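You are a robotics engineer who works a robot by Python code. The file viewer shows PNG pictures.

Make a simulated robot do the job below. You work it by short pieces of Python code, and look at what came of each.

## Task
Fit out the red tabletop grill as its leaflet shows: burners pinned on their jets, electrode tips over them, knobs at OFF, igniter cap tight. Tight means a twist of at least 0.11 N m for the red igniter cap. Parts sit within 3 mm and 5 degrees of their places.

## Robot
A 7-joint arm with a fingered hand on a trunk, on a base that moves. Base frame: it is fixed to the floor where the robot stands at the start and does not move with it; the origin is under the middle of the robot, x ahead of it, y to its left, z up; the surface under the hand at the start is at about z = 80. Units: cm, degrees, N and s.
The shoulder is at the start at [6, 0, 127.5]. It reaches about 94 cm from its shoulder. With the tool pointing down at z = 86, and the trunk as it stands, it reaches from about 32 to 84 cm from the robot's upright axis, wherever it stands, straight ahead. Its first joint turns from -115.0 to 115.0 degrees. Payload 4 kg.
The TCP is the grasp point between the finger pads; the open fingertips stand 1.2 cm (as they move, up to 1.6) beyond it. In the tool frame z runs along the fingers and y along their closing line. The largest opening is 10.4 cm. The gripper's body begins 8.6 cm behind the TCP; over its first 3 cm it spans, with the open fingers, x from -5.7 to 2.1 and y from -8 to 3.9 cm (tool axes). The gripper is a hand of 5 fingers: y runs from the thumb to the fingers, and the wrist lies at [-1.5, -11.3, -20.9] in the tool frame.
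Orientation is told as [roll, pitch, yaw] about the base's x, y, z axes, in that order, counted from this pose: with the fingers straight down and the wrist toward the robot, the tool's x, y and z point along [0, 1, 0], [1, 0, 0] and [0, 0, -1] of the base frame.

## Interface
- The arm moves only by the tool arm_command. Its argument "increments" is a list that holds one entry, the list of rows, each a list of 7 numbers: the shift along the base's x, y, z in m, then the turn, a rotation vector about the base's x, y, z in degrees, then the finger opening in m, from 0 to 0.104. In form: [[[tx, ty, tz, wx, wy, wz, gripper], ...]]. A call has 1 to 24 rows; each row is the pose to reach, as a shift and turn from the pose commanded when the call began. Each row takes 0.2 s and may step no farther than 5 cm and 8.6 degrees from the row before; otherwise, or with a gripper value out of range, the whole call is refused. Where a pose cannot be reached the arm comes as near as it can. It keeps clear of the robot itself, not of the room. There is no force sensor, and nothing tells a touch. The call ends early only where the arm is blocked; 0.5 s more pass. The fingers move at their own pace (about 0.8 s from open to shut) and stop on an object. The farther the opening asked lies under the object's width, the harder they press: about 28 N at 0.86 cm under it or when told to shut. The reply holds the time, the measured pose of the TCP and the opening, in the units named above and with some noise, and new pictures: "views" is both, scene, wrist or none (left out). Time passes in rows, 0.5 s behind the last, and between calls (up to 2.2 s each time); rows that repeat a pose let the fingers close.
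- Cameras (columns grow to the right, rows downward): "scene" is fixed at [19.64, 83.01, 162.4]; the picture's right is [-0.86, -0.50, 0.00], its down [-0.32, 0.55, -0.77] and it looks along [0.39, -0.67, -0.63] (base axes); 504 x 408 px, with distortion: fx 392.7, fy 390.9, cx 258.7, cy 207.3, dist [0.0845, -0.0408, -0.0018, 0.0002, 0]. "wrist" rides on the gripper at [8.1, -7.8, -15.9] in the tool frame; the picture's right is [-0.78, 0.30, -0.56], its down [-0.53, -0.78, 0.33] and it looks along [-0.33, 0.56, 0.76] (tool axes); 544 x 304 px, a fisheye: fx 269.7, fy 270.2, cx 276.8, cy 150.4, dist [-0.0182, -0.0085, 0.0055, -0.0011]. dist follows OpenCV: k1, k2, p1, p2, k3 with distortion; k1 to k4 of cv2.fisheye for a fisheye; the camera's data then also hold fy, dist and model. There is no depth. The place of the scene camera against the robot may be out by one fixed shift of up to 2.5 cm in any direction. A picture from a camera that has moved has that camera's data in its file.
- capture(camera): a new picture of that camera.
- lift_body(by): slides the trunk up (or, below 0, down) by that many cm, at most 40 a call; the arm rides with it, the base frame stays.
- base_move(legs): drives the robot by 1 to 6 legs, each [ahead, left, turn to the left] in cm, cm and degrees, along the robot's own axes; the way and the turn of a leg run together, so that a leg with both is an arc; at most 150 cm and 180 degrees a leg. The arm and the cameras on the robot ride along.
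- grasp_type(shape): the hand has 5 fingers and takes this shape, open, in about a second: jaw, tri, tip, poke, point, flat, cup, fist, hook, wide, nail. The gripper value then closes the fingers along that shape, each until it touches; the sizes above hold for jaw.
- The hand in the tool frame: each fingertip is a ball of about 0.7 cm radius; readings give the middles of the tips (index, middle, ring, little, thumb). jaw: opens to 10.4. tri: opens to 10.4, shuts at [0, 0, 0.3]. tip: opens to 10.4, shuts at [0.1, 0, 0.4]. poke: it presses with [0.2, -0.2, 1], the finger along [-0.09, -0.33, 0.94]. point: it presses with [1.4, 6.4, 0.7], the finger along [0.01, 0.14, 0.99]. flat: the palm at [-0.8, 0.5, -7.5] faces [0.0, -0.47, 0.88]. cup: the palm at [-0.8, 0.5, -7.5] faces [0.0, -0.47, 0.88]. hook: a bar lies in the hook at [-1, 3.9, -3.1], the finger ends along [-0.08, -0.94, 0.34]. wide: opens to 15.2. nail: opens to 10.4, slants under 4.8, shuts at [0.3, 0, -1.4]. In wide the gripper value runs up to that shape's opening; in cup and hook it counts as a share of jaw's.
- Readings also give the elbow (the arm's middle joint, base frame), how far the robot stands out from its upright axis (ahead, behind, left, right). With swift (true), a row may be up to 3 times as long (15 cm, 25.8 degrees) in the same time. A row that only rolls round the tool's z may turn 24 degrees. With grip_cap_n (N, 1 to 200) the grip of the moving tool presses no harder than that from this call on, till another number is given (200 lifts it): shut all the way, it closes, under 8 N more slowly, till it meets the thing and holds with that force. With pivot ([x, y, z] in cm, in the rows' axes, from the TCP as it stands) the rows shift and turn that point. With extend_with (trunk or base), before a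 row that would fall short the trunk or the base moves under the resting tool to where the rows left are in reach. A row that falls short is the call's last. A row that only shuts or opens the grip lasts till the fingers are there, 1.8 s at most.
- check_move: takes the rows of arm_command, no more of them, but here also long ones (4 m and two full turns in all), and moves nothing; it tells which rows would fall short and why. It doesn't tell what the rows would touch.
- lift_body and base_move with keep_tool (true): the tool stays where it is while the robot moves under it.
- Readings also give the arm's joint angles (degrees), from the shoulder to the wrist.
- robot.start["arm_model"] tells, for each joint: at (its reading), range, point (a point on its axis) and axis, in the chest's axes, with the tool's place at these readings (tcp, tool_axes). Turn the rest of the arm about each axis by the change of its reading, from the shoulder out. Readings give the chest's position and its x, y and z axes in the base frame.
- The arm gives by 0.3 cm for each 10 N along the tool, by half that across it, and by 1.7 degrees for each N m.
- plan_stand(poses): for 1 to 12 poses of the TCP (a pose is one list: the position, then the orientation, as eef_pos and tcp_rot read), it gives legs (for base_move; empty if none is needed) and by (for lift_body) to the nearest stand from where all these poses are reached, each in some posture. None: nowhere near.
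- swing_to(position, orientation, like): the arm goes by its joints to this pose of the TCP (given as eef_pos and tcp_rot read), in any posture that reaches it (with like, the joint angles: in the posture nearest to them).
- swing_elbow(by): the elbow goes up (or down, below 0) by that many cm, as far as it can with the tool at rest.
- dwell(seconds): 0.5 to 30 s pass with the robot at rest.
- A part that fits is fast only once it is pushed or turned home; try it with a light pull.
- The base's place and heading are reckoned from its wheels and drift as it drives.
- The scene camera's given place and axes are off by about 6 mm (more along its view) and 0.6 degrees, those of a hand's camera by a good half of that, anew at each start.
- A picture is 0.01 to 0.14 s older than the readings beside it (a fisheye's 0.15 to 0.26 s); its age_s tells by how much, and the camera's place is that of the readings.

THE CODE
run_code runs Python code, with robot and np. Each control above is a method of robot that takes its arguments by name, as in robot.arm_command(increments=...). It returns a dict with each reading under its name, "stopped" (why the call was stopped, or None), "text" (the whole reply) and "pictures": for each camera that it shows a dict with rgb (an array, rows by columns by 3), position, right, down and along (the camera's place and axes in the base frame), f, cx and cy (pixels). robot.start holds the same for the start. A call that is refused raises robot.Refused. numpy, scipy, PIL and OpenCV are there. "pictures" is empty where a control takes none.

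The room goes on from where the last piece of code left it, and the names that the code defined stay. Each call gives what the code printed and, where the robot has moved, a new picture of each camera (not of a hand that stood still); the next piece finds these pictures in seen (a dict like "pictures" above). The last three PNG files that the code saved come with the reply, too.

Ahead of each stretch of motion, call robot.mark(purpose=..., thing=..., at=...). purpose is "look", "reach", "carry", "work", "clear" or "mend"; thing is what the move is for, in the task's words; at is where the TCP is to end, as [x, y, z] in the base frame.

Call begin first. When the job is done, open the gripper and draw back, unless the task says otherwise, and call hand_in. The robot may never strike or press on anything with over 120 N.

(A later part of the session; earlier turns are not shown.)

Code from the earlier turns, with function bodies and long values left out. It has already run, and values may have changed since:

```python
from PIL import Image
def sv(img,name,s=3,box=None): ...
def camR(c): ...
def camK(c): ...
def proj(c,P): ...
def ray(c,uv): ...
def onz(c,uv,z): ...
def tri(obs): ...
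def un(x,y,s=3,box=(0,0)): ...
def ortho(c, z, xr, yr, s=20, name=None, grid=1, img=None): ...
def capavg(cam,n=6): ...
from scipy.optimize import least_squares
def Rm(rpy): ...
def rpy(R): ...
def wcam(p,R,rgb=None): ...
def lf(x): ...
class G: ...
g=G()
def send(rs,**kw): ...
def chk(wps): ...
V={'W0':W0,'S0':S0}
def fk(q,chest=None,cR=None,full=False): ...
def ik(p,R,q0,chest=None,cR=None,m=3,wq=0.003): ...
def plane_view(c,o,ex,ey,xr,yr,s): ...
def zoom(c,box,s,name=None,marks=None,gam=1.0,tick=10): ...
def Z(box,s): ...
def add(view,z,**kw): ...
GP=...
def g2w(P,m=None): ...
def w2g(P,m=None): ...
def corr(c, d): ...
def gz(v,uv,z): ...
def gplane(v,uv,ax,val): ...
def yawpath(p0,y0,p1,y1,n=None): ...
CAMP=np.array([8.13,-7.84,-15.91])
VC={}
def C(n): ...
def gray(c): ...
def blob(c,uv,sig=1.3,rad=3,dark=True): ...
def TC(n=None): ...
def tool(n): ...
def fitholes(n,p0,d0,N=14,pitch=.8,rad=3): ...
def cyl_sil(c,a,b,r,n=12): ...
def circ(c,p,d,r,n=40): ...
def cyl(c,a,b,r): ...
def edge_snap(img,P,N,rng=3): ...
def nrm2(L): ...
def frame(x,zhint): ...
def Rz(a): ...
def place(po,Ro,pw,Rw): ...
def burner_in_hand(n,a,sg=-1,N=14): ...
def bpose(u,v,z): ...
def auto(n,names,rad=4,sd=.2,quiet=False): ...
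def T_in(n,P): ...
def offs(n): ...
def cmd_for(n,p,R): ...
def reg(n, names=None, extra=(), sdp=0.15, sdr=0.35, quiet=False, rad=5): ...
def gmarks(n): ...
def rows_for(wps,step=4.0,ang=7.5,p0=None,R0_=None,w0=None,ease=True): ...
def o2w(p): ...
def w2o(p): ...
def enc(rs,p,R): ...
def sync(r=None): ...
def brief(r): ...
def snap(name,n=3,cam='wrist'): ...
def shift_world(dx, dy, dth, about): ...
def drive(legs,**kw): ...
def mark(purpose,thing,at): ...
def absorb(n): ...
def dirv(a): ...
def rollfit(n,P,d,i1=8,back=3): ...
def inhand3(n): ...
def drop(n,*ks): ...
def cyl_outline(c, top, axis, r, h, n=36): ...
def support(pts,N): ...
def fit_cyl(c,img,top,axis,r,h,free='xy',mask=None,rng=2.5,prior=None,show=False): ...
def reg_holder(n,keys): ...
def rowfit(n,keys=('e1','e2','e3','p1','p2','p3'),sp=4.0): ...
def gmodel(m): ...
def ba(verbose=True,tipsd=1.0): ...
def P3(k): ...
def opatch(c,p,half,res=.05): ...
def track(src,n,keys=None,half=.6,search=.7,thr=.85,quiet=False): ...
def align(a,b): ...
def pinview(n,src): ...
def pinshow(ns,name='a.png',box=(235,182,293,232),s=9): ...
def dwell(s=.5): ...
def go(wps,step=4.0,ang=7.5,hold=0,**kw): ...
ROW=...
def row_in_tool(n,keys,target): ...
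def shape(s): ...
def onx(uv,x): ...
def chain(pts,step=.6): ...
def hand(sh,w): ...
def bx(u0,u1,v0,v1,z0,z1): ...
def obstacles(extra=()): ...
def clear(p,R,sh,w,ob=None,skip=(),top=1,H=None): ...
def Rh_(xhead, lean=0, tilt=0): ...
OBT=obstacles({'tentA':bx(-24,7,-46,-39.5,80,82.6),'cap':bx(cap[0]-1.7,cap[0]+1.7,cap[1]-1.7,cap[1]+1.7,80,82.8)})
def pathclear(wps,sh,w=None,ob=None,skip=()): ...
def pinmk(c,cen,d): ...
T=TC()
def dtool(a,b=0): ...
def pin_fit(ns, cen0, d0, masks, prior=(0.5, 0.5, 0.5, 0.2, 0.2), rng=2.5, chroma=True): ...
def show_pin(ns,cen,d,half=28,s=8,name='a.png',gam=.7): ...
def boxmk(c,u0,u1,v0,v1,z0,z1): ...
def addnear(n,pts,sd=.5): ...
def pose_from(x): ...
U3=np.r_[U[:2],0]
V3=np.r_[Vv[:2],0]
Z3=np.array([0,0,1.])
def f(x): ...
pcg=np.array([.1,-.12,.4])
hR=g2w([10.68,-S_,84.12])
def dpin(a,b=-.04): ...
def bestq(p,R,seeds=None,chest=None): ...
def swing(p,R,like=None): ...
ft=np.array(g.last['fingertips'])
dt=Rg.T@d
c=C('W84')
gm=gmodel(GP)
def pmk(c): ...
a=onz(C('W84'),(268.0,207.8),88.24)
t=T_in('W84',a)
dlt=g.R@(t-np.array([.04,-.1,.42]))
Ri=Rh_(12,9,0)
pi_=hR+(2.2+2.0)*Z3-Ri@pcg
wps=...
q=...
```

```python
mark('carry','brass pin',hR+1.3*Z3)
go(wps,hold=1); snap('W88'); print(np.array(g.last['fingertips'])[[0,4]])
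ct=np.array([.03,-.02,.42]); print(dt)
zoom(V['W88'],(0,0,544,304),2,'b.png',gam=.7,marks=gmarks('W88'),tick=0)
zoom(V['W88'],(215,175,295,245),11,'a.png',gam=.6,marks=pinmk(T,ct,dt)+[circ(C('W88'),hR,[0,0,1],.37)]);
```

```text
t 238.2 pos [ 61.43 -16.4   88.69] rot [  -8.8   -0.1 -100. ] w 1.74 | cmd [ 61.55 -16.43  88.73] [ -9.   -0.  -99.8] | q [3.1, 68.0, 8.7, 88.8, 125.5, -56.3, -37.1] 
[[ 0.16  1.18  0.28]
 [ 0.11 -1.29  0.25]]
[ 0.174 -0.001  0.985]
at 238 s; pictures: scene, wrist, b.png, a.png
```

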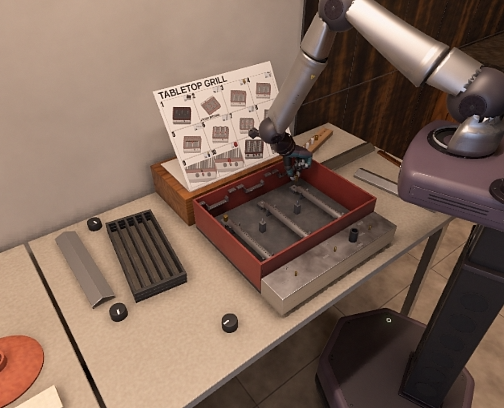

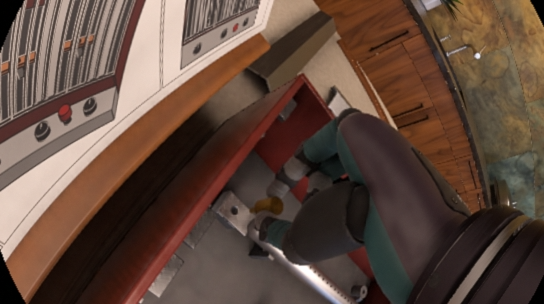

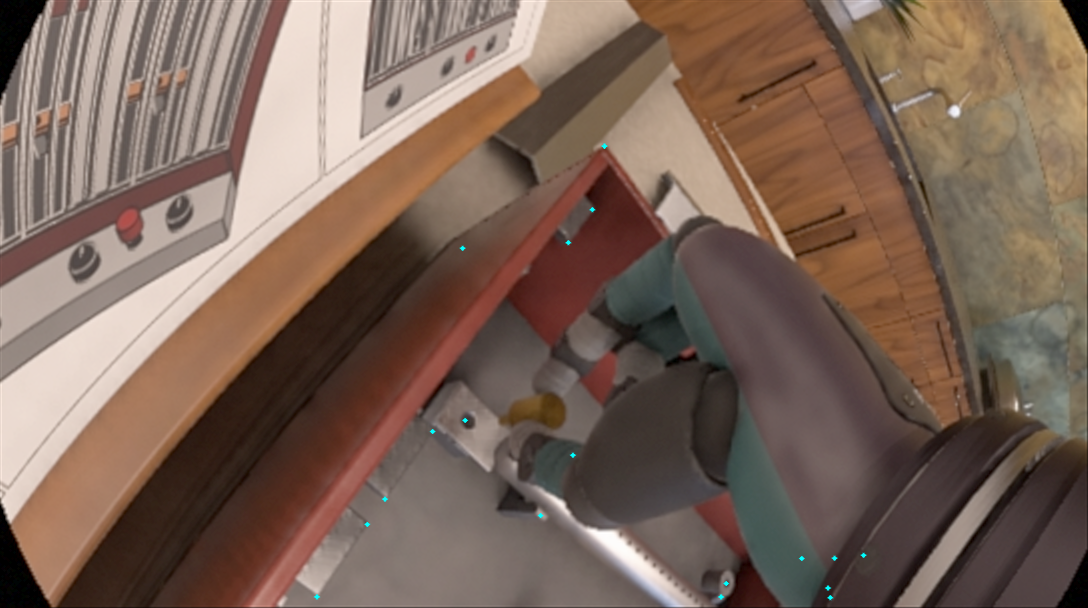

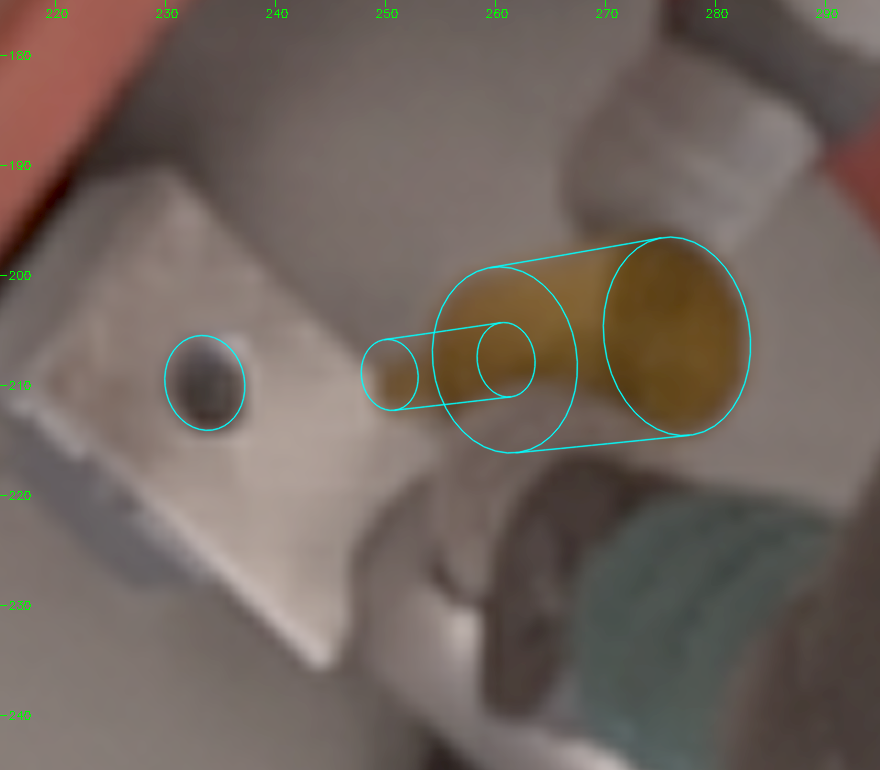

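```python
mk=gmarks('W88')
zoom(V['W88'],(140,195,290,304),7,'a.png',gam=.6,marks=mk); zoom(V['W88'],(265,60,335,135),8,'b.png',gam=.6,marks=mk); zoom(V['W88'],(335,270,385,304),10,'c.png',gam=.6,marks=mk)
def fit_inhand(top,tipb,ft,L=1.94):
    m=(ft[0]+ft[4])/2
    def f(x):
        dd=dpin(x[3],x[4]); return np.r_[(proj(T,x[:3]-.875*dd)-top)/.4,(proj(T,x[:3]+L*dd)-tipb)/.5,(x[1]-m[1])/.05,(x[0]-m[0]-.03)/.08,(x[2]-.45)/.15,(x[3]-10)/4,x[4]/.06]
    r=least_squares(f,[.05,0,.42,10,0]); print(r.x.round(3),r.fun.round(1)); return r.x[:3],dpin(r.x[3],r.x[4])
ct,dt=fit_inhand((276.2,205.7),(251.8,210.2),np.array(g.last['fingertips']))
```

```text
[ 0.069 -0.085  0.402  9.377 -0.033] [-0.2 -0.2 -0.1 -0.3 -0.6 -1.2 -0.3 -0.2 -0.5]
at 238 s; pictures: a.png, b.png, c.png
```

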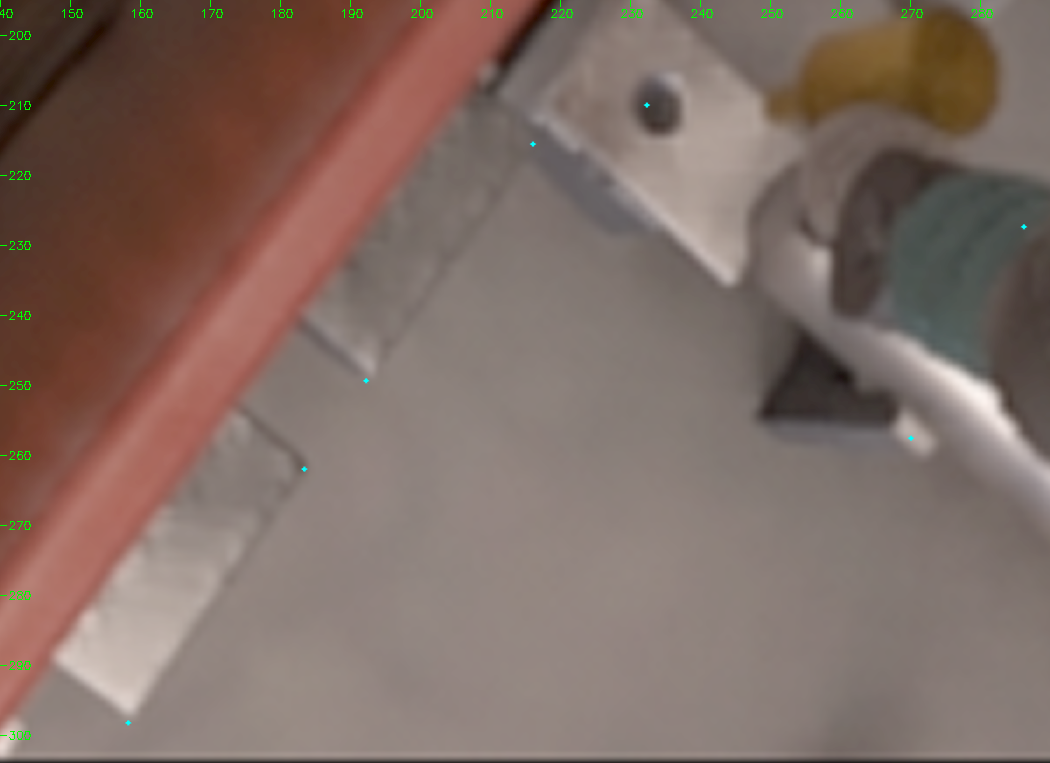

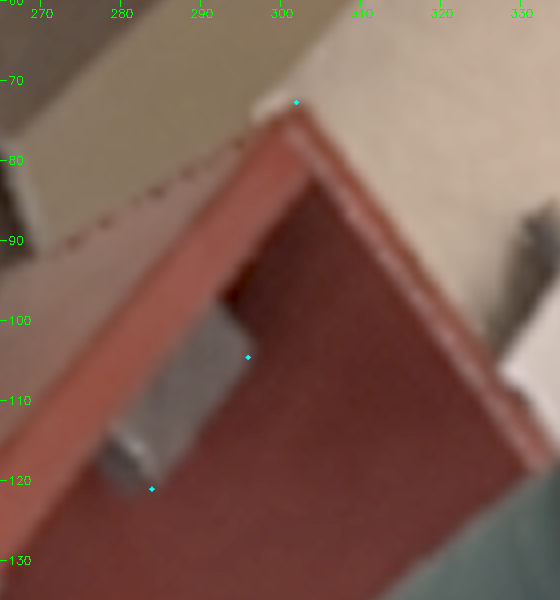

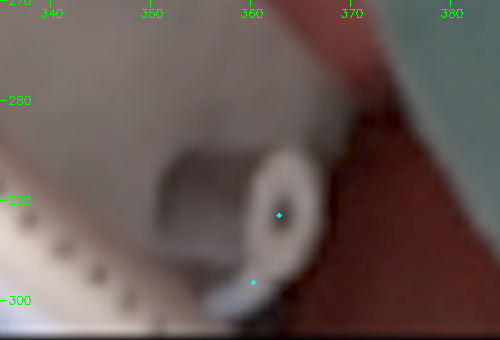

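```python
addnear('W88',[(193.3,248.8),(183.7,261.3),(158.8,297.2),(296.8,104.2,.7),(284.2,120.3,.7),(302.2,72.6,.7),(270.6,257.5)]); add('W88',lambda x,y:(x,y),sockR=(363.4,291.6,.4))
reg('W88',extra=[(hR,(234.0,210.0))])
hRo=onz(C('W88'),(234.0,210.0),84.12); print(w2g(hRo))
Ri=Rh_(12,9,0); Ri=align(Ri@dt,[0,0,-1])@Ri; print(rpy(Ri))
pt=hRo+.3*Z3-Ri@(ct+2.2*dt); print(clear(pt-1.6*Z3,Ri,'tip',1.1,OBT,top=5))
p_,R_=cmd_for('W88',pt,Ri); go([(p_,R_,None,.8)],hold=1); snap('W89'); VC['W89']=VC['W88'].copy(); print(np.array(g.last['fingertips'])[[0,4]])
track('W88','W89'); reg('W89')
zoom(V['W89'],(225,185,290,235),14,'a.png',gam=.6,marks=pinmk(T,ct,dt)+[circ(C('W89'),hRo,[0,0,1],.37)]);
```

```text
W88 reg [-0.02  0.07 -0.02  0.16 -0.05  0.05] res {'gBR0': [-0.4, -0.2], 'gBM3': [0.3, -0.0], 'gBM2': [-0.0, 0.4], 'gBR3': [-0.4, 0.2], 'gBR2': [0.2, 0.5], 'rimBR': [0.2, -0.0], 'rRl': [0.0, -0.1], 'sockR': [-0.0, 0.0], 8: [0.1, -0.3]} offs [ 0.24 -0.13  0.02] [0.29 0.16 0.07]
[ 10.67  -13.952  84.12 ]
[ -9.377  -1.887 -99.825]
[(('index', 'padR'), 0.21), (('thumb', 'padR'), 0.27), (('thumb', 'burnR'), 1.07), (('index', 'back'), 1.23), (('index', 'tpBR1'), 1.26)]
t 239.7 pos [ 61.72 -16.46  87.13] rot [ -9.4  -1.7 -99.6] w 1.26 | cmd [ 61.84 -16.49  87.05] [ -9.6  -1.6 -99.7] | q [2.1, 71.3, 8.3, 85.6, 125.1, -57.8, -36.9] 
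[[ 0.14  1.22  0.42]
 [ 0.   -1.26  0.18]]
tracked {'gBR3': 0.87, 'gBR2': 0.9, 'sockR': 0.98}
W89 reg [ 0.    0.12  0.12  0.05 -0.2  -0.01] res {'gBR3': [-0.3, 0.1], 'gBR2': [0.4, 0.3], 'sockR': [-0.1, -0.1]} offs [ 0.12 -0.22 -0.15] [ 0.03  0.1  -0.26]
at 240 s; pictures: scene, wrist, a.png
```

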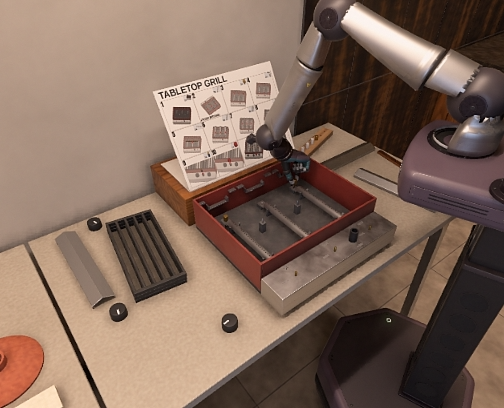

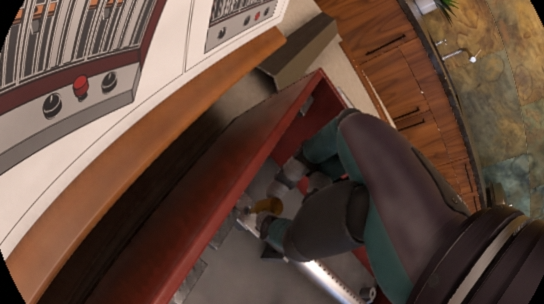

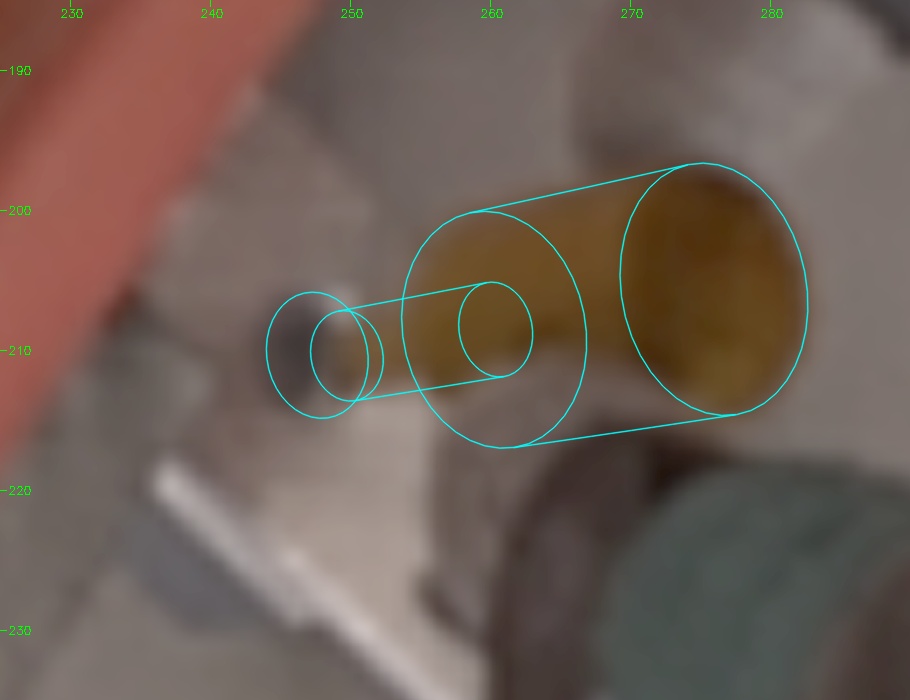

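```python
reg('W89',extra=[(hRo,(247.6,210.0))])
p,R=tool('W89'); tipw=p+R@(ct+2.2*dt); print(w2g(tipw),w2g(hRo))
dxy=(hRo-tipw)*[1,1,0]; dz=tipw[2]-84.12; print(dxy,dz)
go([(g.p+dxy*.9-(dz-.02)*Z3,None,None,.25)],hold=1); snap('W90'); VC['W90']=VC['W89'].copy(); print(np.array(g.last['fingertips'])[[0,4]])
track('W89','W90'); reg('W90'); p,R=tool('W90'); print(w2g(p+R@(ct+2.2*dt)))
Image.fromarray(np.hstack([zoom(V['W90'],(235,190,288,228),11,gam=.55,marks=m) for m in(None,pinmk(T,ct,dt)+[circ(C('W90'),hRo,[0,0,1],.37)])])).save('a.png')
```

```text
W89 reg [ 0.02  0.14  0.1   0.06 -0.25 -0.05] res {'gBR3': [-0.3, -0.0], 'gBR2': [0.3, 0.2], 'sockR': [-0.1, -0.2], 3: [0.1, 0.1]} offs [ 0.12 -0.24 -0.16] [-0.01  0.12 -0.3 ]
[ 10.738 -13.795  84.597] [ 10.67  -13.952  84.12 ]
[-0.122 -0.12  -0.   ] 0.47654679046478066
t 240.8 pos [ 61.73 -16.63  86.7 ] rot [ -9.4  -1.7 -99.6] w 1.29 | cmd [ 61.73 -16.59  86.59] [ -9.6  -1.6 -99.7] | q [1.6, 71.8, 7.3, 85.5, 125.7, -56.9, -37.1] 
[[ 0.14  1.22  0.42]
 [ 0.   -1.26  0.18]]
tracked {'gBR3': 0.97, 'gBR2': 0.93, 'sockR': 0.98}
W90 reg [-0.06 -0.01  0.01  0.03 -0.17 -0.04] res {'gBR3': [-0.5, -0.2], 'gBR2': [0.4, 0.1], 'sockR': [-0.0, 0.0]} offs [ 0.07 -0.15 -0.1 ] [ 0.02  0.06 -0.19]
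[ 10.754 -14.003  84.077]
at 241 s; pictures: scene, wrist, a.png
```

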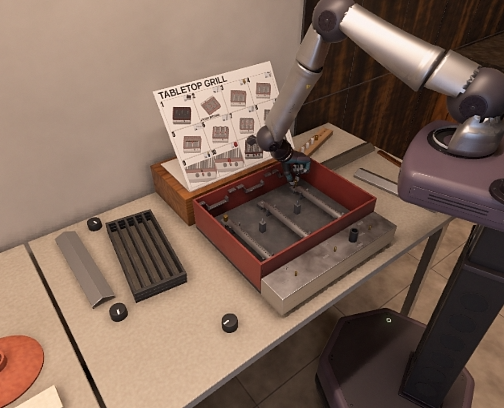

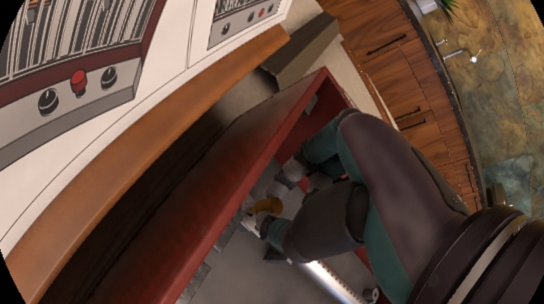

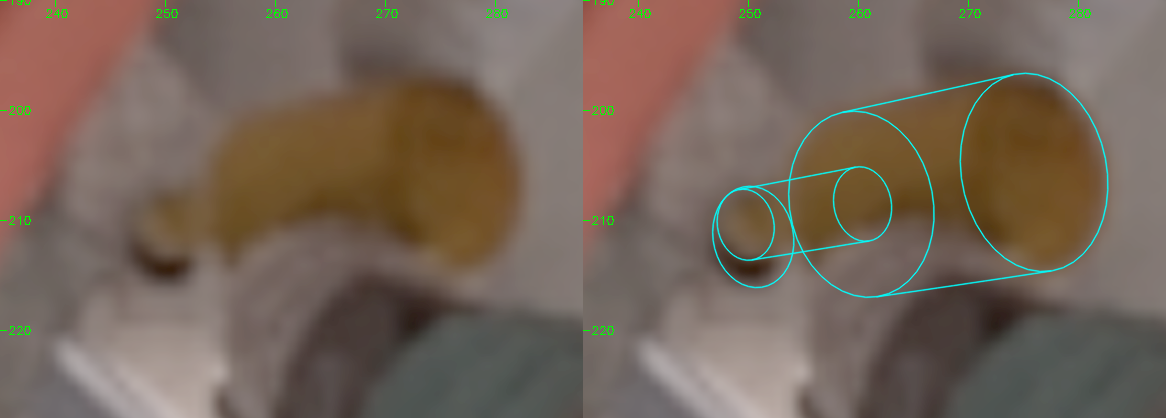

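```python
def pinstep(n,prev,d,st=.15):
    go([(g.p+d,None,None,st)],hold=1); snap(n); VC[n]=VC[prev].copy(); print(np.array(g.last['fingertips'])[[0,4]].tolist())
    track(prev,n,quiet=True); reg(n); p,R=tool(n); print('tip',w2g(p+R@(ct+2.2*dt)))
    Image.fromarray(np.hstack([zoom(V[n],(235,190,288,228),11,gam=.55,marks=m) for m in(None,pinmk(T,ct,dt)+[circ(C(n),hRo,[0,0,1],.37)])])).save('a.png')
pinstep('W91','W90',-.07*U3+.04*V3-.25*Z3)
```

```text
t 241.9 pos [ 61.73 -16.66  86.45] rot [ -9.4  -1.7 -99.6] w 1.27 | cmd [ 61.68 -16.53  86.34] [ -9.6  -1.6 -99.7] | q [1.5, 72.2, 7.4, 85.2, 125.6, -56.9, -37.0] 
[[0.14, 1.22, 0.42], [0.02, -1.21, 0.23]]
W91 reg [-0.03  0.05  0.04 -0.05 -0.1  -0.12] res {'gBR3': [-0.7, -0.0], 'gBR2': [0.5, 0.1], 'sockR': [0.0, -0.0]} offs [ 0.08 -0.14 -0.14] [-0.03  0.07 -0.17]
tip [ 10.681 -13.971  83.867]
at 242 s; pictures: scene, wrist, a.png
```

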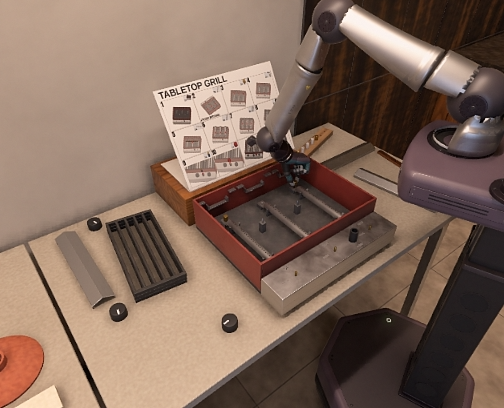

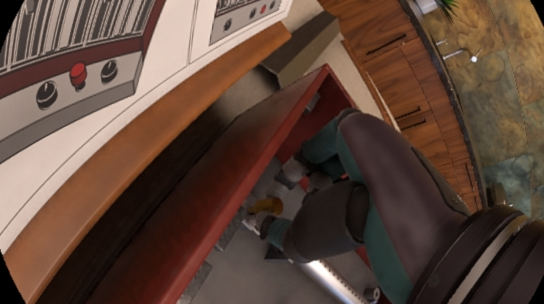

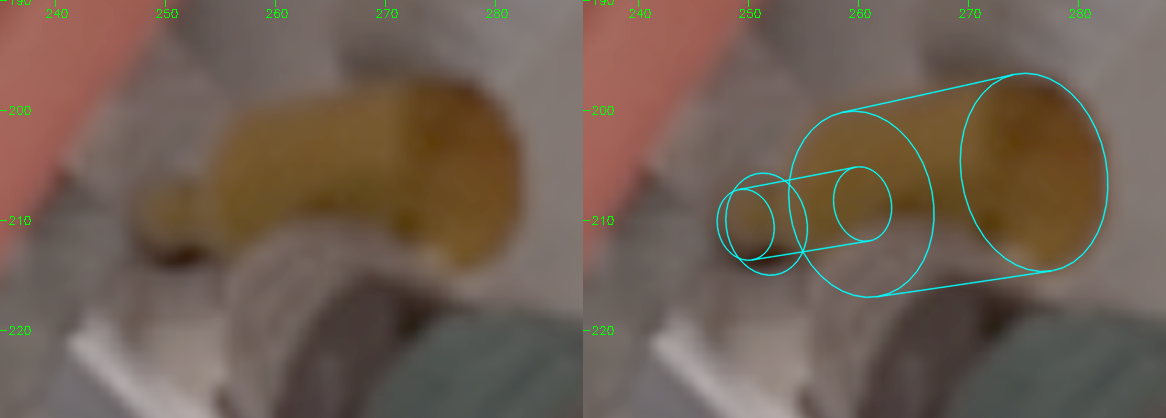

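```python
pinstep('W92','W91',-.3*Z3)
```

```text
t 243.1 pos [ 61.79 -16.53  86.24] rot [ -9.4  -1.7 -99.6] w 1.16 | cmd [ 61.68 -16.53  86.04] [ -9.6  -1.6 -99.7] | q [1.5, 72.5, 7.3, 84.9, 125.6, -56.8, -36.9] 
[[0.14, 1.22, 0.42], [0.09, -1.26, 0.25]]
W92 reg [-0.05 -0.01 -0.   -0.11 -0.13 -0.01] res {'gBR3': [-0.7, 0.2], 'gBR2': [0.5, -0.2], 'sockR': [0.0, 0.0]} offs [-0.01 -0.13 -0.19] [ 0.    0.06 -0.2 ]
tip [ 10.771 -13.951  83.621]
at 243 s; pictures: scene, wrist, a.png
```

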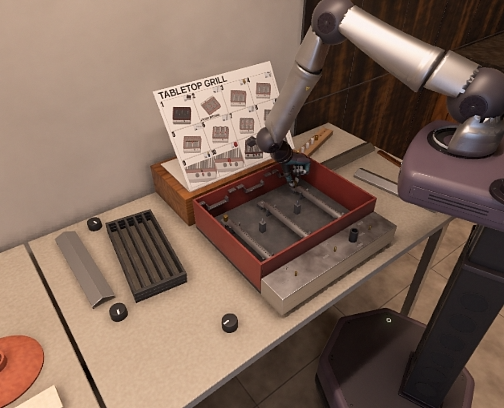

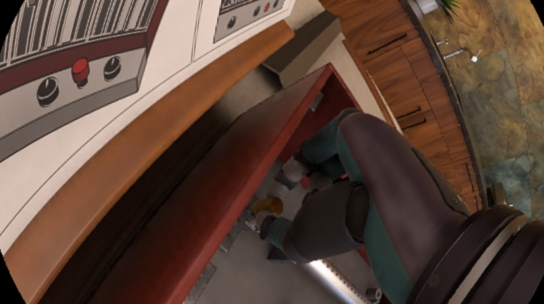

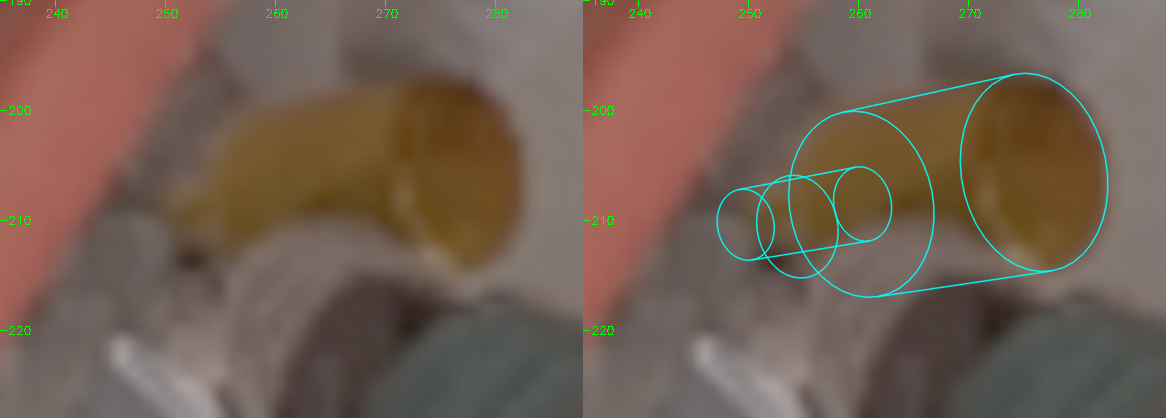

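```python
mark('work','brass pin',g.p-1.0*Z3)
pinstep('W93','W92',-.4*Z3-.05*U3)
```

```text
t 244.3 pos [ 61.74 -16.62  85.95] rot [ -9.4  -1.7 -99.6] w 1.23 | cmd [ 61.63 -16.51  85.64] [ -9.6  -1.6 -99.7] | q [1.4, 73.1, 7.3, 84.5, 125.4, -56.8, -36.8] 
[[0.14, 1.22, 0.42], [0.07, -1.14, 0.11]]
W93 reg [ 0.   -0.02  0.02  0.05 -0.04 -0.14] res {'gBR3': [-0.7, 0.0], 'gBR2': [0.6, -0.0], 'sockR': [0.0, -0.0]} offs [-0.04 -0.14 -0.24] [ 0.06 -0.01 -0.2 ]
tip [ 10.738 -13.927  83.266]
at 244 s; pictures: scene, wrist, a.png
```

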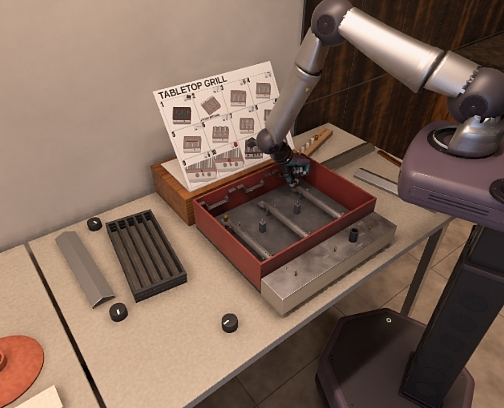

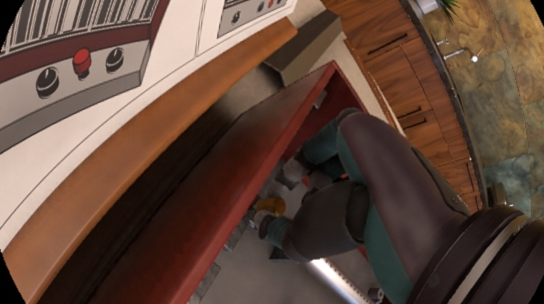

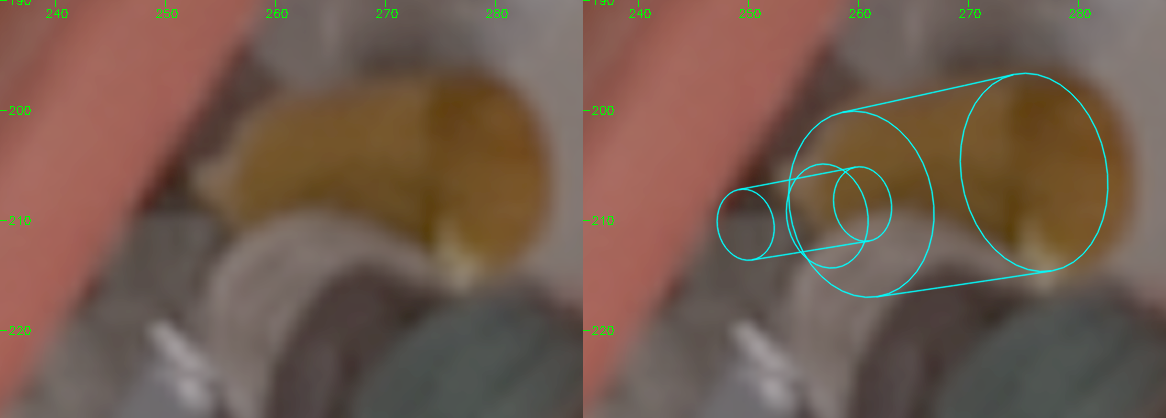

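```python
go([(g.p+.12*Z3,None,2.0,.3)]); snap('W94'); VC['W94']=VC['W93'].copy()
go([(g.p+2.0*Z3,None,2.0,.9)],hold=1); snap('W95'); VC['W95']=VC['W90'].copy(); track(['W88','W89'],'W95',quiet=True); reg('W95')
cp=hRo+(2.2-.55)*Z3; show_pin(['W94','W95'],cp,-Z3,half=26,s=10,gam=.55)
```

```text
t 245.7 pos [ 61.61 -16.6   85.81] rot [ -9.4  -1.7 -99.6] w 2.17 | cmd [ 61.63 -16.51  85.76] [ -9.6  -1.6 -99.7] | q [1.4, 73.0, 7.4, 84.7, 125.4, -56.7, -36.6] 
t 247.2 pos [ 61.56 -16.46  87.84] rot [ -9.4  -1.7 -99.6] w 2.21 | cmd [ 61.63 -16.51  87.76] [ -9.6  -1.6 -99.7] | q [1.9, 70.0, 7.9, 86.8, 125.6, -57.6, -37.2] 
W95 reg [ 0.03  0.06  0.1  -0.   -0.05  0.04] res {'rimBR': [0.7, 0.6], 'sockR': [0.0, -0.1], 'gBR3': [-0.9, -0.2], 'gBR2': [0.1, -0.2]} offs [ 0.21 -0.09  0.01] [ 0.1   0.04 -0.07]
at 247 s; pictures: scene, wrist, a.png
```

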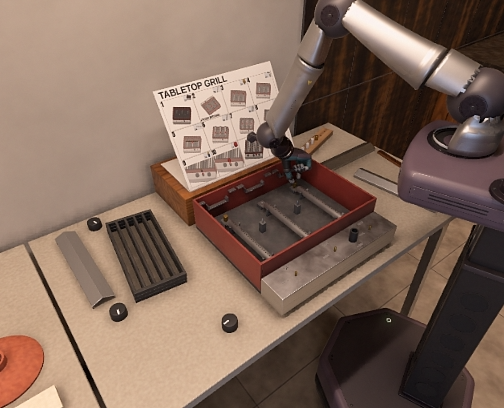

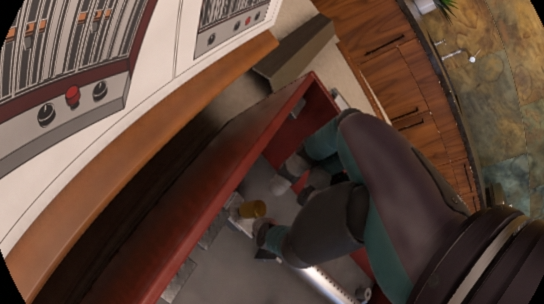

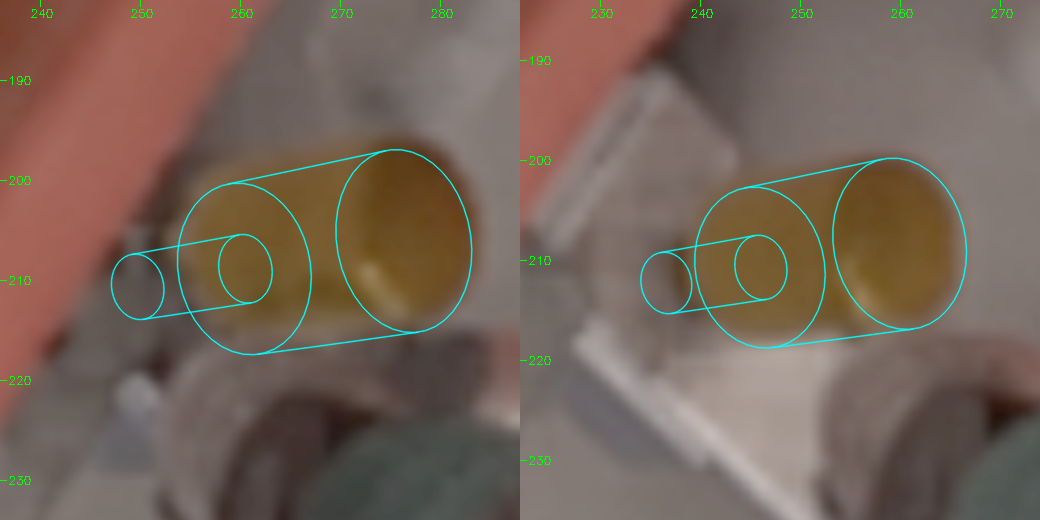

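```python
go([(None,None,0)],grip_cap_n=10); ft=np.array(g.last['fingertips']); print(ft[[0,4]]); m=(ft[0]+ft[4])/2
p,R=tool('W95'); mw=p+R@m; print(w2g(mw)); dxy=(hRo-mw)*[1,1,0]+np.array([-.08,-.02,0]); print(dxy)
z0=g.p[2]-mw[2]
p1_=g.p+dxy; pa=p1_.copy(); pa[2]=87.3+z0; pb=p1_.copy(); pb[2]=86.45+z0
go([(pa,None,None,.4),(pb,None,None,.2)],hold=1); snap('W96'); VC['W96']=VC['W93'].copy(); print(np.array(g.last['fingertips'])[[0,4]])
track('W93','W96',quiet=True); reg('W96'); show_pin(['W96'],hRo+.875*Z3,-Z3,half=26,s=14,gam=.55)
```

```text
t 248.8 pos [ 61.58 -16.47  87.87] rot [ -9.4  -1.7 -99.6] w 0.02 | cmd [ 61.63 -16.51  87.76] [ -9.6  -1.6 -99.7] | q [1.9, 70.0, 7.9, 86.8, 125.6, -57.6, -37.2] 
[[ 0.3   0.29  0.35]
 [-0.01 -0.7   0.29]]
[ 10.597 -13.941  87.405]
[-0.017 -0.057  0.   ]
t 251.2 pos [ 61.55 -16.49  87.08] rot [ -9.3  -1.7 -99.6] w 0.02 | cmd [ 61.61 -16.57  86.8 ] [ -9.6  -1.6 -99.7] | q [1.9, 71.1, 7.8, 86.1, 125.3, -57.2, -36.9] 
[[ 0.33  0.13  0.35]
 [-0.22 -0.62  0.28]]
W96 reg [ 0.03  0.01  0.08  0.04 -0.04 -0.08] res {'gBR3': [-0.5, 0.8], 'gBR2': [0.4, -0.5], 'sockR': [0.0, -0.1]} offs [ 0.12 -0.06 -0.31] [ 0.13  0.08 -0.11]
at 251 s; pictures: scene, wrist, a.png
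```

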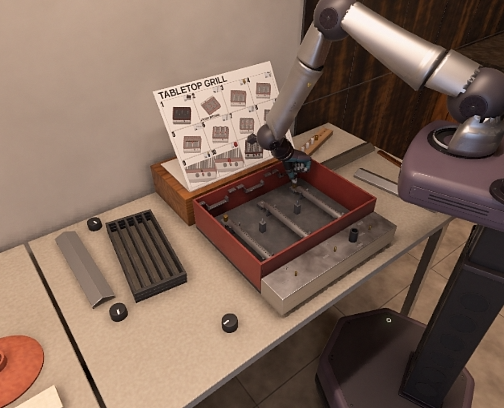

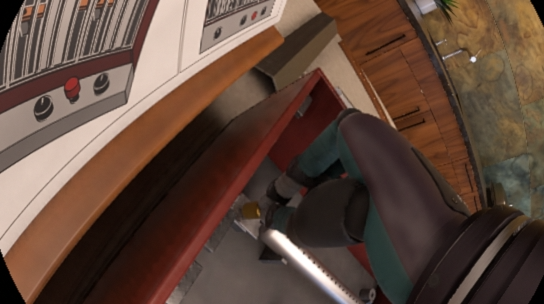

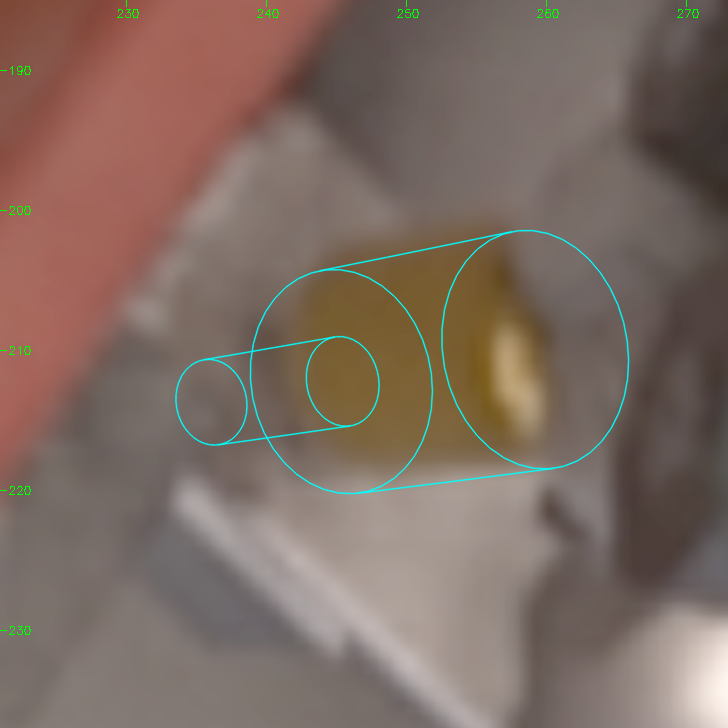

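```python
go([(g.p-.7*Z3,None,None,.2)],hold=1); snap('W97'); VC['W97']=VC['W96'].copy(); print(np.array(g.last['fingertips'])[[0,4]])
track('W96','W97',quiet=True); reg('W97'); show_pin(['W97'],hRo+.875*Z3,-Z3,half=26,s=14,gam=.55)
```

```text
t 252.5 pos [ 61.66 -16.84  86.66] rot [ -9.4  -1.8 -99.7] w 0.02 | cmd [ 61.61 -16.57  86.1 ] [ -9.6  -1.6 -99.7] | q [1.9, 72.0, 7.8, 85.2, 125.2, -57.4, -36.9] 
[[ 0.33  0.13  0.35]
 [-0.28 -0.64  0.33]]
W97 reg [ 0.02  0.03  0.04 -0.06  0.01 -0.06] res {'gBR3': [-0.3, 0.5], 'gBR2': [0.3, -0.4], 'sockR': [0.0, -0.0]} offs [ 0.01 -0.03 -0.59] [ 0.23  0.07 -0.13]
at 253 s; pictures: scene, wrist, a.png
```

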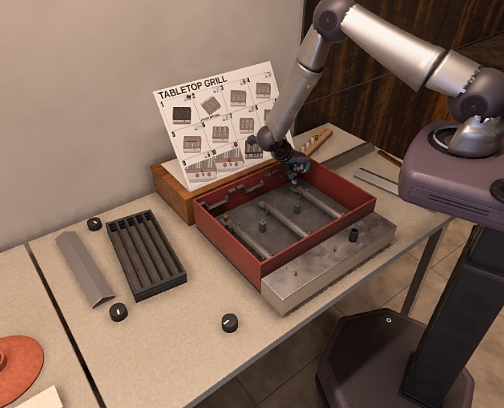

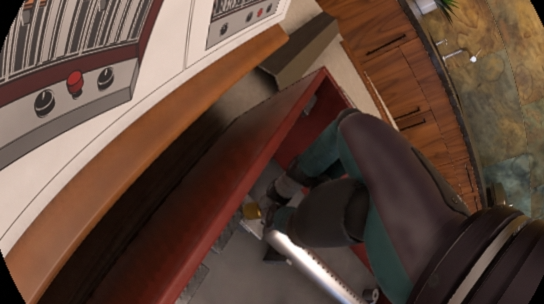

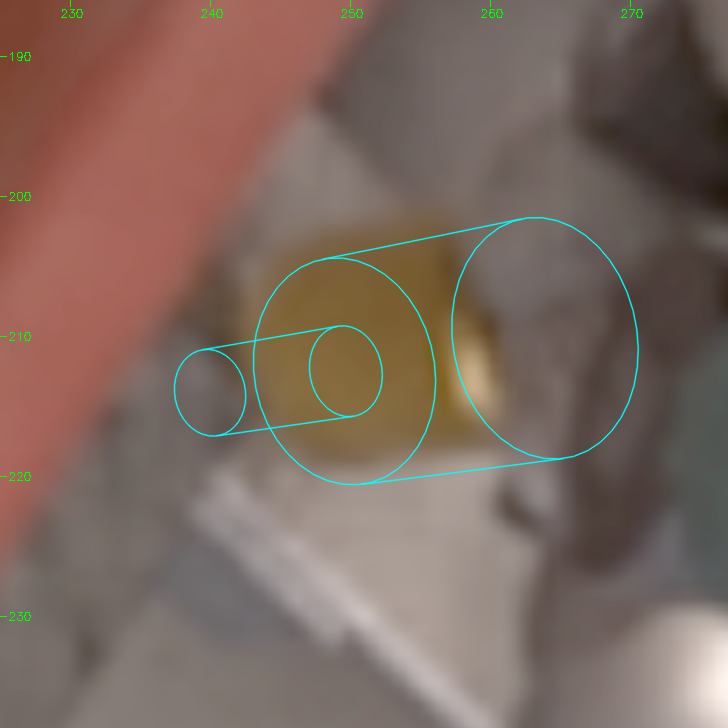

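```python
pw=g.p.copy(); pw[:2]+= [.05,-.02]
go([(np.r_[pw[:2],87.1],None,None,.5)]); go([(None,None,2.2)])
go([(np.r_[pw[:2],85.6],None,None,.7)]); go([(None,None,0)],grip_cap_n=7); snap('W98'); VC['W98']=VC['W93'].copy(); print(np.array(g.last['fingertips'])[[0,4]])
go([(g.p+.4*Z3,None,None,.2)],hold=1); snap('W99'); VC['W99']=VC['W93'].copy(); print(np.array(g.last['fingertips'])[[0,4]])
for n in('W98','W99'): track('W93',n,quiet=True); reg(n)
show_pin(['W98','W99'],hRo+.875*Z3,-Z3,half=26,s=10,gam=.55)
```

```text
t 253.9 pos [ 61.73 -16.47  87.27] rot [ -9.4  -1.7 -99.7] w 0.02 | cmd [ 61.66 -16.59  87.1 ] [ -9.6  -1.6 -99.7] | q [2.1, 71.1, 8.0, 86.0, 125.2, -57.5, -37.0] 
t 255.3 pos [ 61.73 -16.47  87.26] rot [ -9.4  -1.7 -99.7] w 2.18 | cmd [ 61.66 -16.59  87.1 ] [ -9.6  -1.6 -99.7] | q [2.1, 71.1, 8.0, 86.0, 125.2, -57.5, -37.0] 
t 256.3 pos [ 61.73 -16.57  85.61] rot [ -9.4  -1.7 -99.7] w 2.17 | cmd [ 61.66 -16.59  85.6 ] [ -9.6  -1.6 -99.7] | q [1.9, 73.4, 7.9, 84.4, 124.7, -56.9, -36.4] 
t 258.0 pos [ 61.58 -16.68  85.64] rot [ -9.4  -1.7 -99.7] w 0.87 | cmd [ 61.66 -16.59  85.6 ] [ -9.6  -1.6 -99.7] | q [2.0, 73.4, 7.8, 84.6, 124.6, -56.8, -36.3] 
[[ 0.14  1.06  0.37]
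 [ 0.01 -1.28  0.27]]
t 259.1 pos [ 61.48 -16.49  85.87] rot [ -9.4  -1.7 -99.7] w 0.86 | cmd [ 61.66 -16.59  86.  ] [ -9.6  -1.6 -99.7] | q [2.0, 73.0, 7.9, 84.9, 124.6, -56.9, -36.3] 
[[ 0.14  1.06  0.37]
 [ 0.09 -1.33  0.3 ]]
W98 reg [-0.1  -0.02  0.01  0.01 -0.12 -0.25] res {'gBR3': [-0.8, -0.1], 'gBR2': [0.4, 0.1], 'sockR': [0.1, 0.0]} offs [ 0.13 -0.12  0.02] [-0.2   0.04 -0.3 ]
W99 reg [-0.22  0.02  0.03 -0.09 -0.27 -0.29] res {'gBR3': [-0.8, -0.0], 'gBR2': [0.3, 0.1], 'sockR': [0.1, -0.0]} offs [ 0.1  -0.13  0.18] [-0.22  0.11 -0.26]
at 259 s; pictures: scene, wrist, a.png
```

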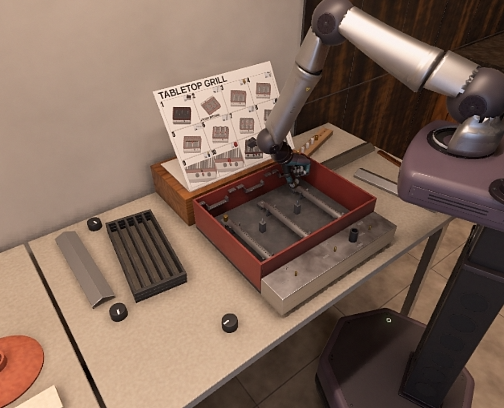

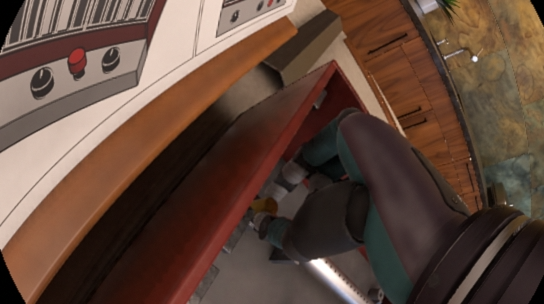

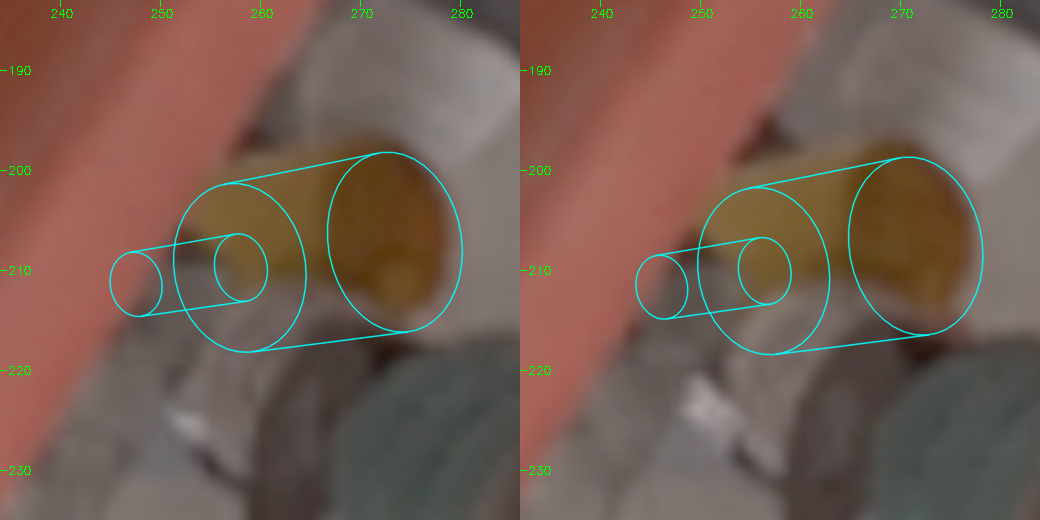

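```python
p1=ROW['p1']+[0,.3,0]; Rg=Rm([0,0,-30]); pcv=np.array([.05,-.08,.33])
cen=p1-.8*Z3; pg=cen-Rg@pcv
go([(None,None,2.2)])
wps=[(g.p+3*Z3,None,None,2),(g.p+11*Z3-1.5*U3,Rh_(15,0,0),2.4),([58,-30,98],Rm([0,0,-70]),None),(pg+[-2,2,9],Rm([0,0,-36]),None),(pg+2.8*Z3,Rg,None,3)]
o=pathclear(wps,'tip'); r=chk(wps+[(pg,None)])
if 'every row' in r['text'] and min(a[0][0] for a in o)>.4:
    mark('reach','brass pin',pg); go(wps,hold=1); snap('W100'); show_pin(['W100'],p1-.875*Z3,-Z3,half=40,s=11,gam=.7)
```

```text
t 260.6 pos [ 61.76 -16.57  86.04] rot [ -9.4  -1.7 -99.7] w 2.1 | cmd [ 61.66 -16.59  86.  ] [ -9.6  -1.6 -99.7] | q [1.5, 72.8, 7.3, 84.8, 125.4, -56.7, -36.8] 
min clear 1.3 ('index', 'glBR1') row 0 of 31
every row is in reach
fingertips at the last pose, as now bent (base frame): [[71.0, -53.6, 83.1], [68.7, -53.4, 88.4], [67.7, -54.6, 89.2], [67.0, -55.6, 89.8], [67.8, -51.8, 83.2]]
t 265.7 pos [ 69.53 -52.87  86.42] rot [ -0.1   0.1 -30.2] w 2.23 | cmd [ 69.44 -52.72  86.33] [  0.   0. -30.] | q [51.6, 80.7, 13.0, 60.5, 13.9, 4.6, -37.2]
at 266 s; pictures: scene, wrist, a.png
```

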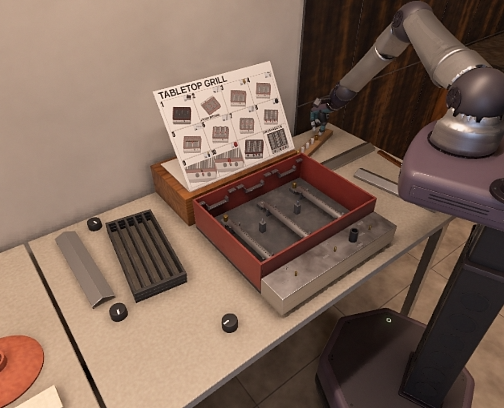

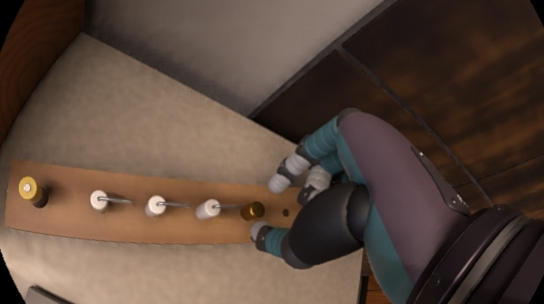

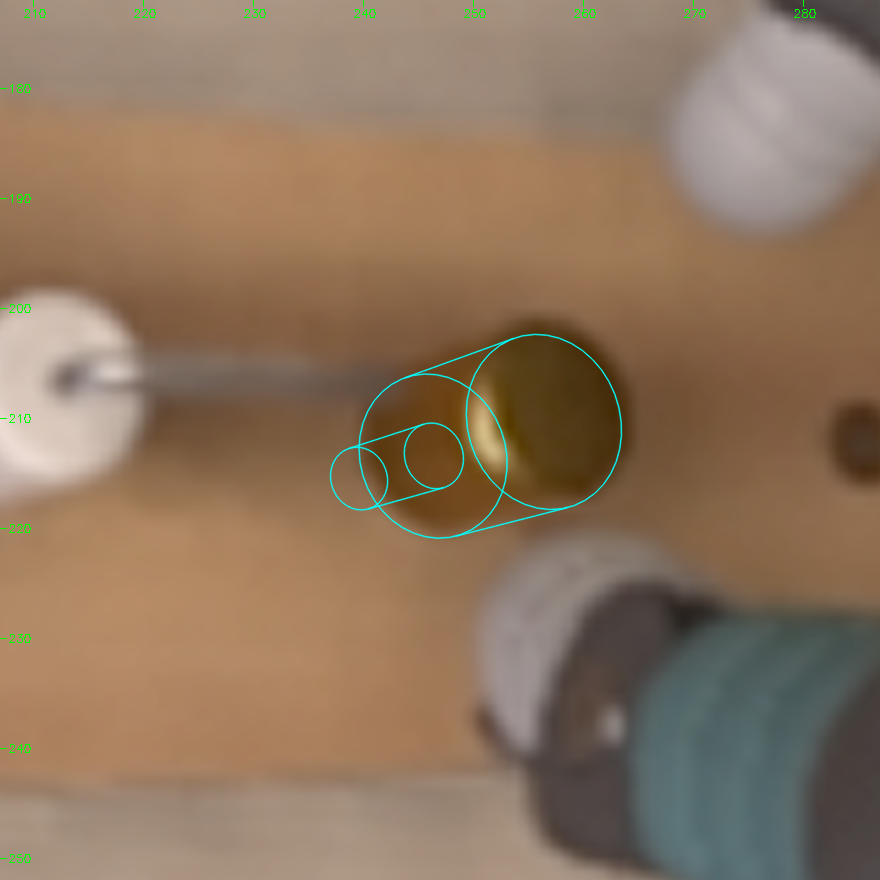

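```python
t,ob=row_in_tool('W100',['e1','e2','e3','p1'],'p1')
want=np.array([.05,-.08,.33-.8])
d_=g.R@(t-want); print(d_)
go([(g.p+d_*[1,1,0]+[0,0,-1.2],None,2.3,1),(g.p+d_,None,2.2,.7)],hold=1); snap('W101')
t,ob=row_in_tool('W101',['e1','e2','e3','p1'],'p1'); ft=np.array(g.last['fingertips']); print(ft[[0,4]])
zoom(V['W101'],(225,175,300,240),12,'a.png',gam=.7,marks=pinmk(T,want+[0,0,.875],Z3)+[circ(T,ft[i],ft[i]-CAMP,.66) for i in(0,4)]);
zoom(V['W101'],(10,170,260,240),4.5,'b.png');
```

```text
W100 row shift [ 0.07  0.36  0.2  -0.15] res [ 0.1  0.1 -0.1  0.   0.  -0.1 -0.1 -0.   0.4 -0.2] top in tool [0.01 0.11 2.25]
[ 0.15  -0.128 -2.715]
t 267.2 pos [ 69.67 -52.74  83.59] rot [ -0.1   0.1 -30.2] w 2.08 | cmd [ 69.59 -52.85  83.61] [  0.   0. -30.] | q [51.5, 85.0, 13.6, 56.7, 13.3, 4.2, -37.7] 
W101 row shift [ 0.05  0.06  0.11 -0.32] res [-0.   0.   0.   0.1  0.2  0.1 -0.2 -0.3  0.2 -0.4] top in tool [-0.21 -0.15 -0.38]
[[ 0.12  1.84  0.4 ]
 [ 0.04 -1.98  0.24]]
at 267 s; pictures: scene, wrist, a.png, b.png
```

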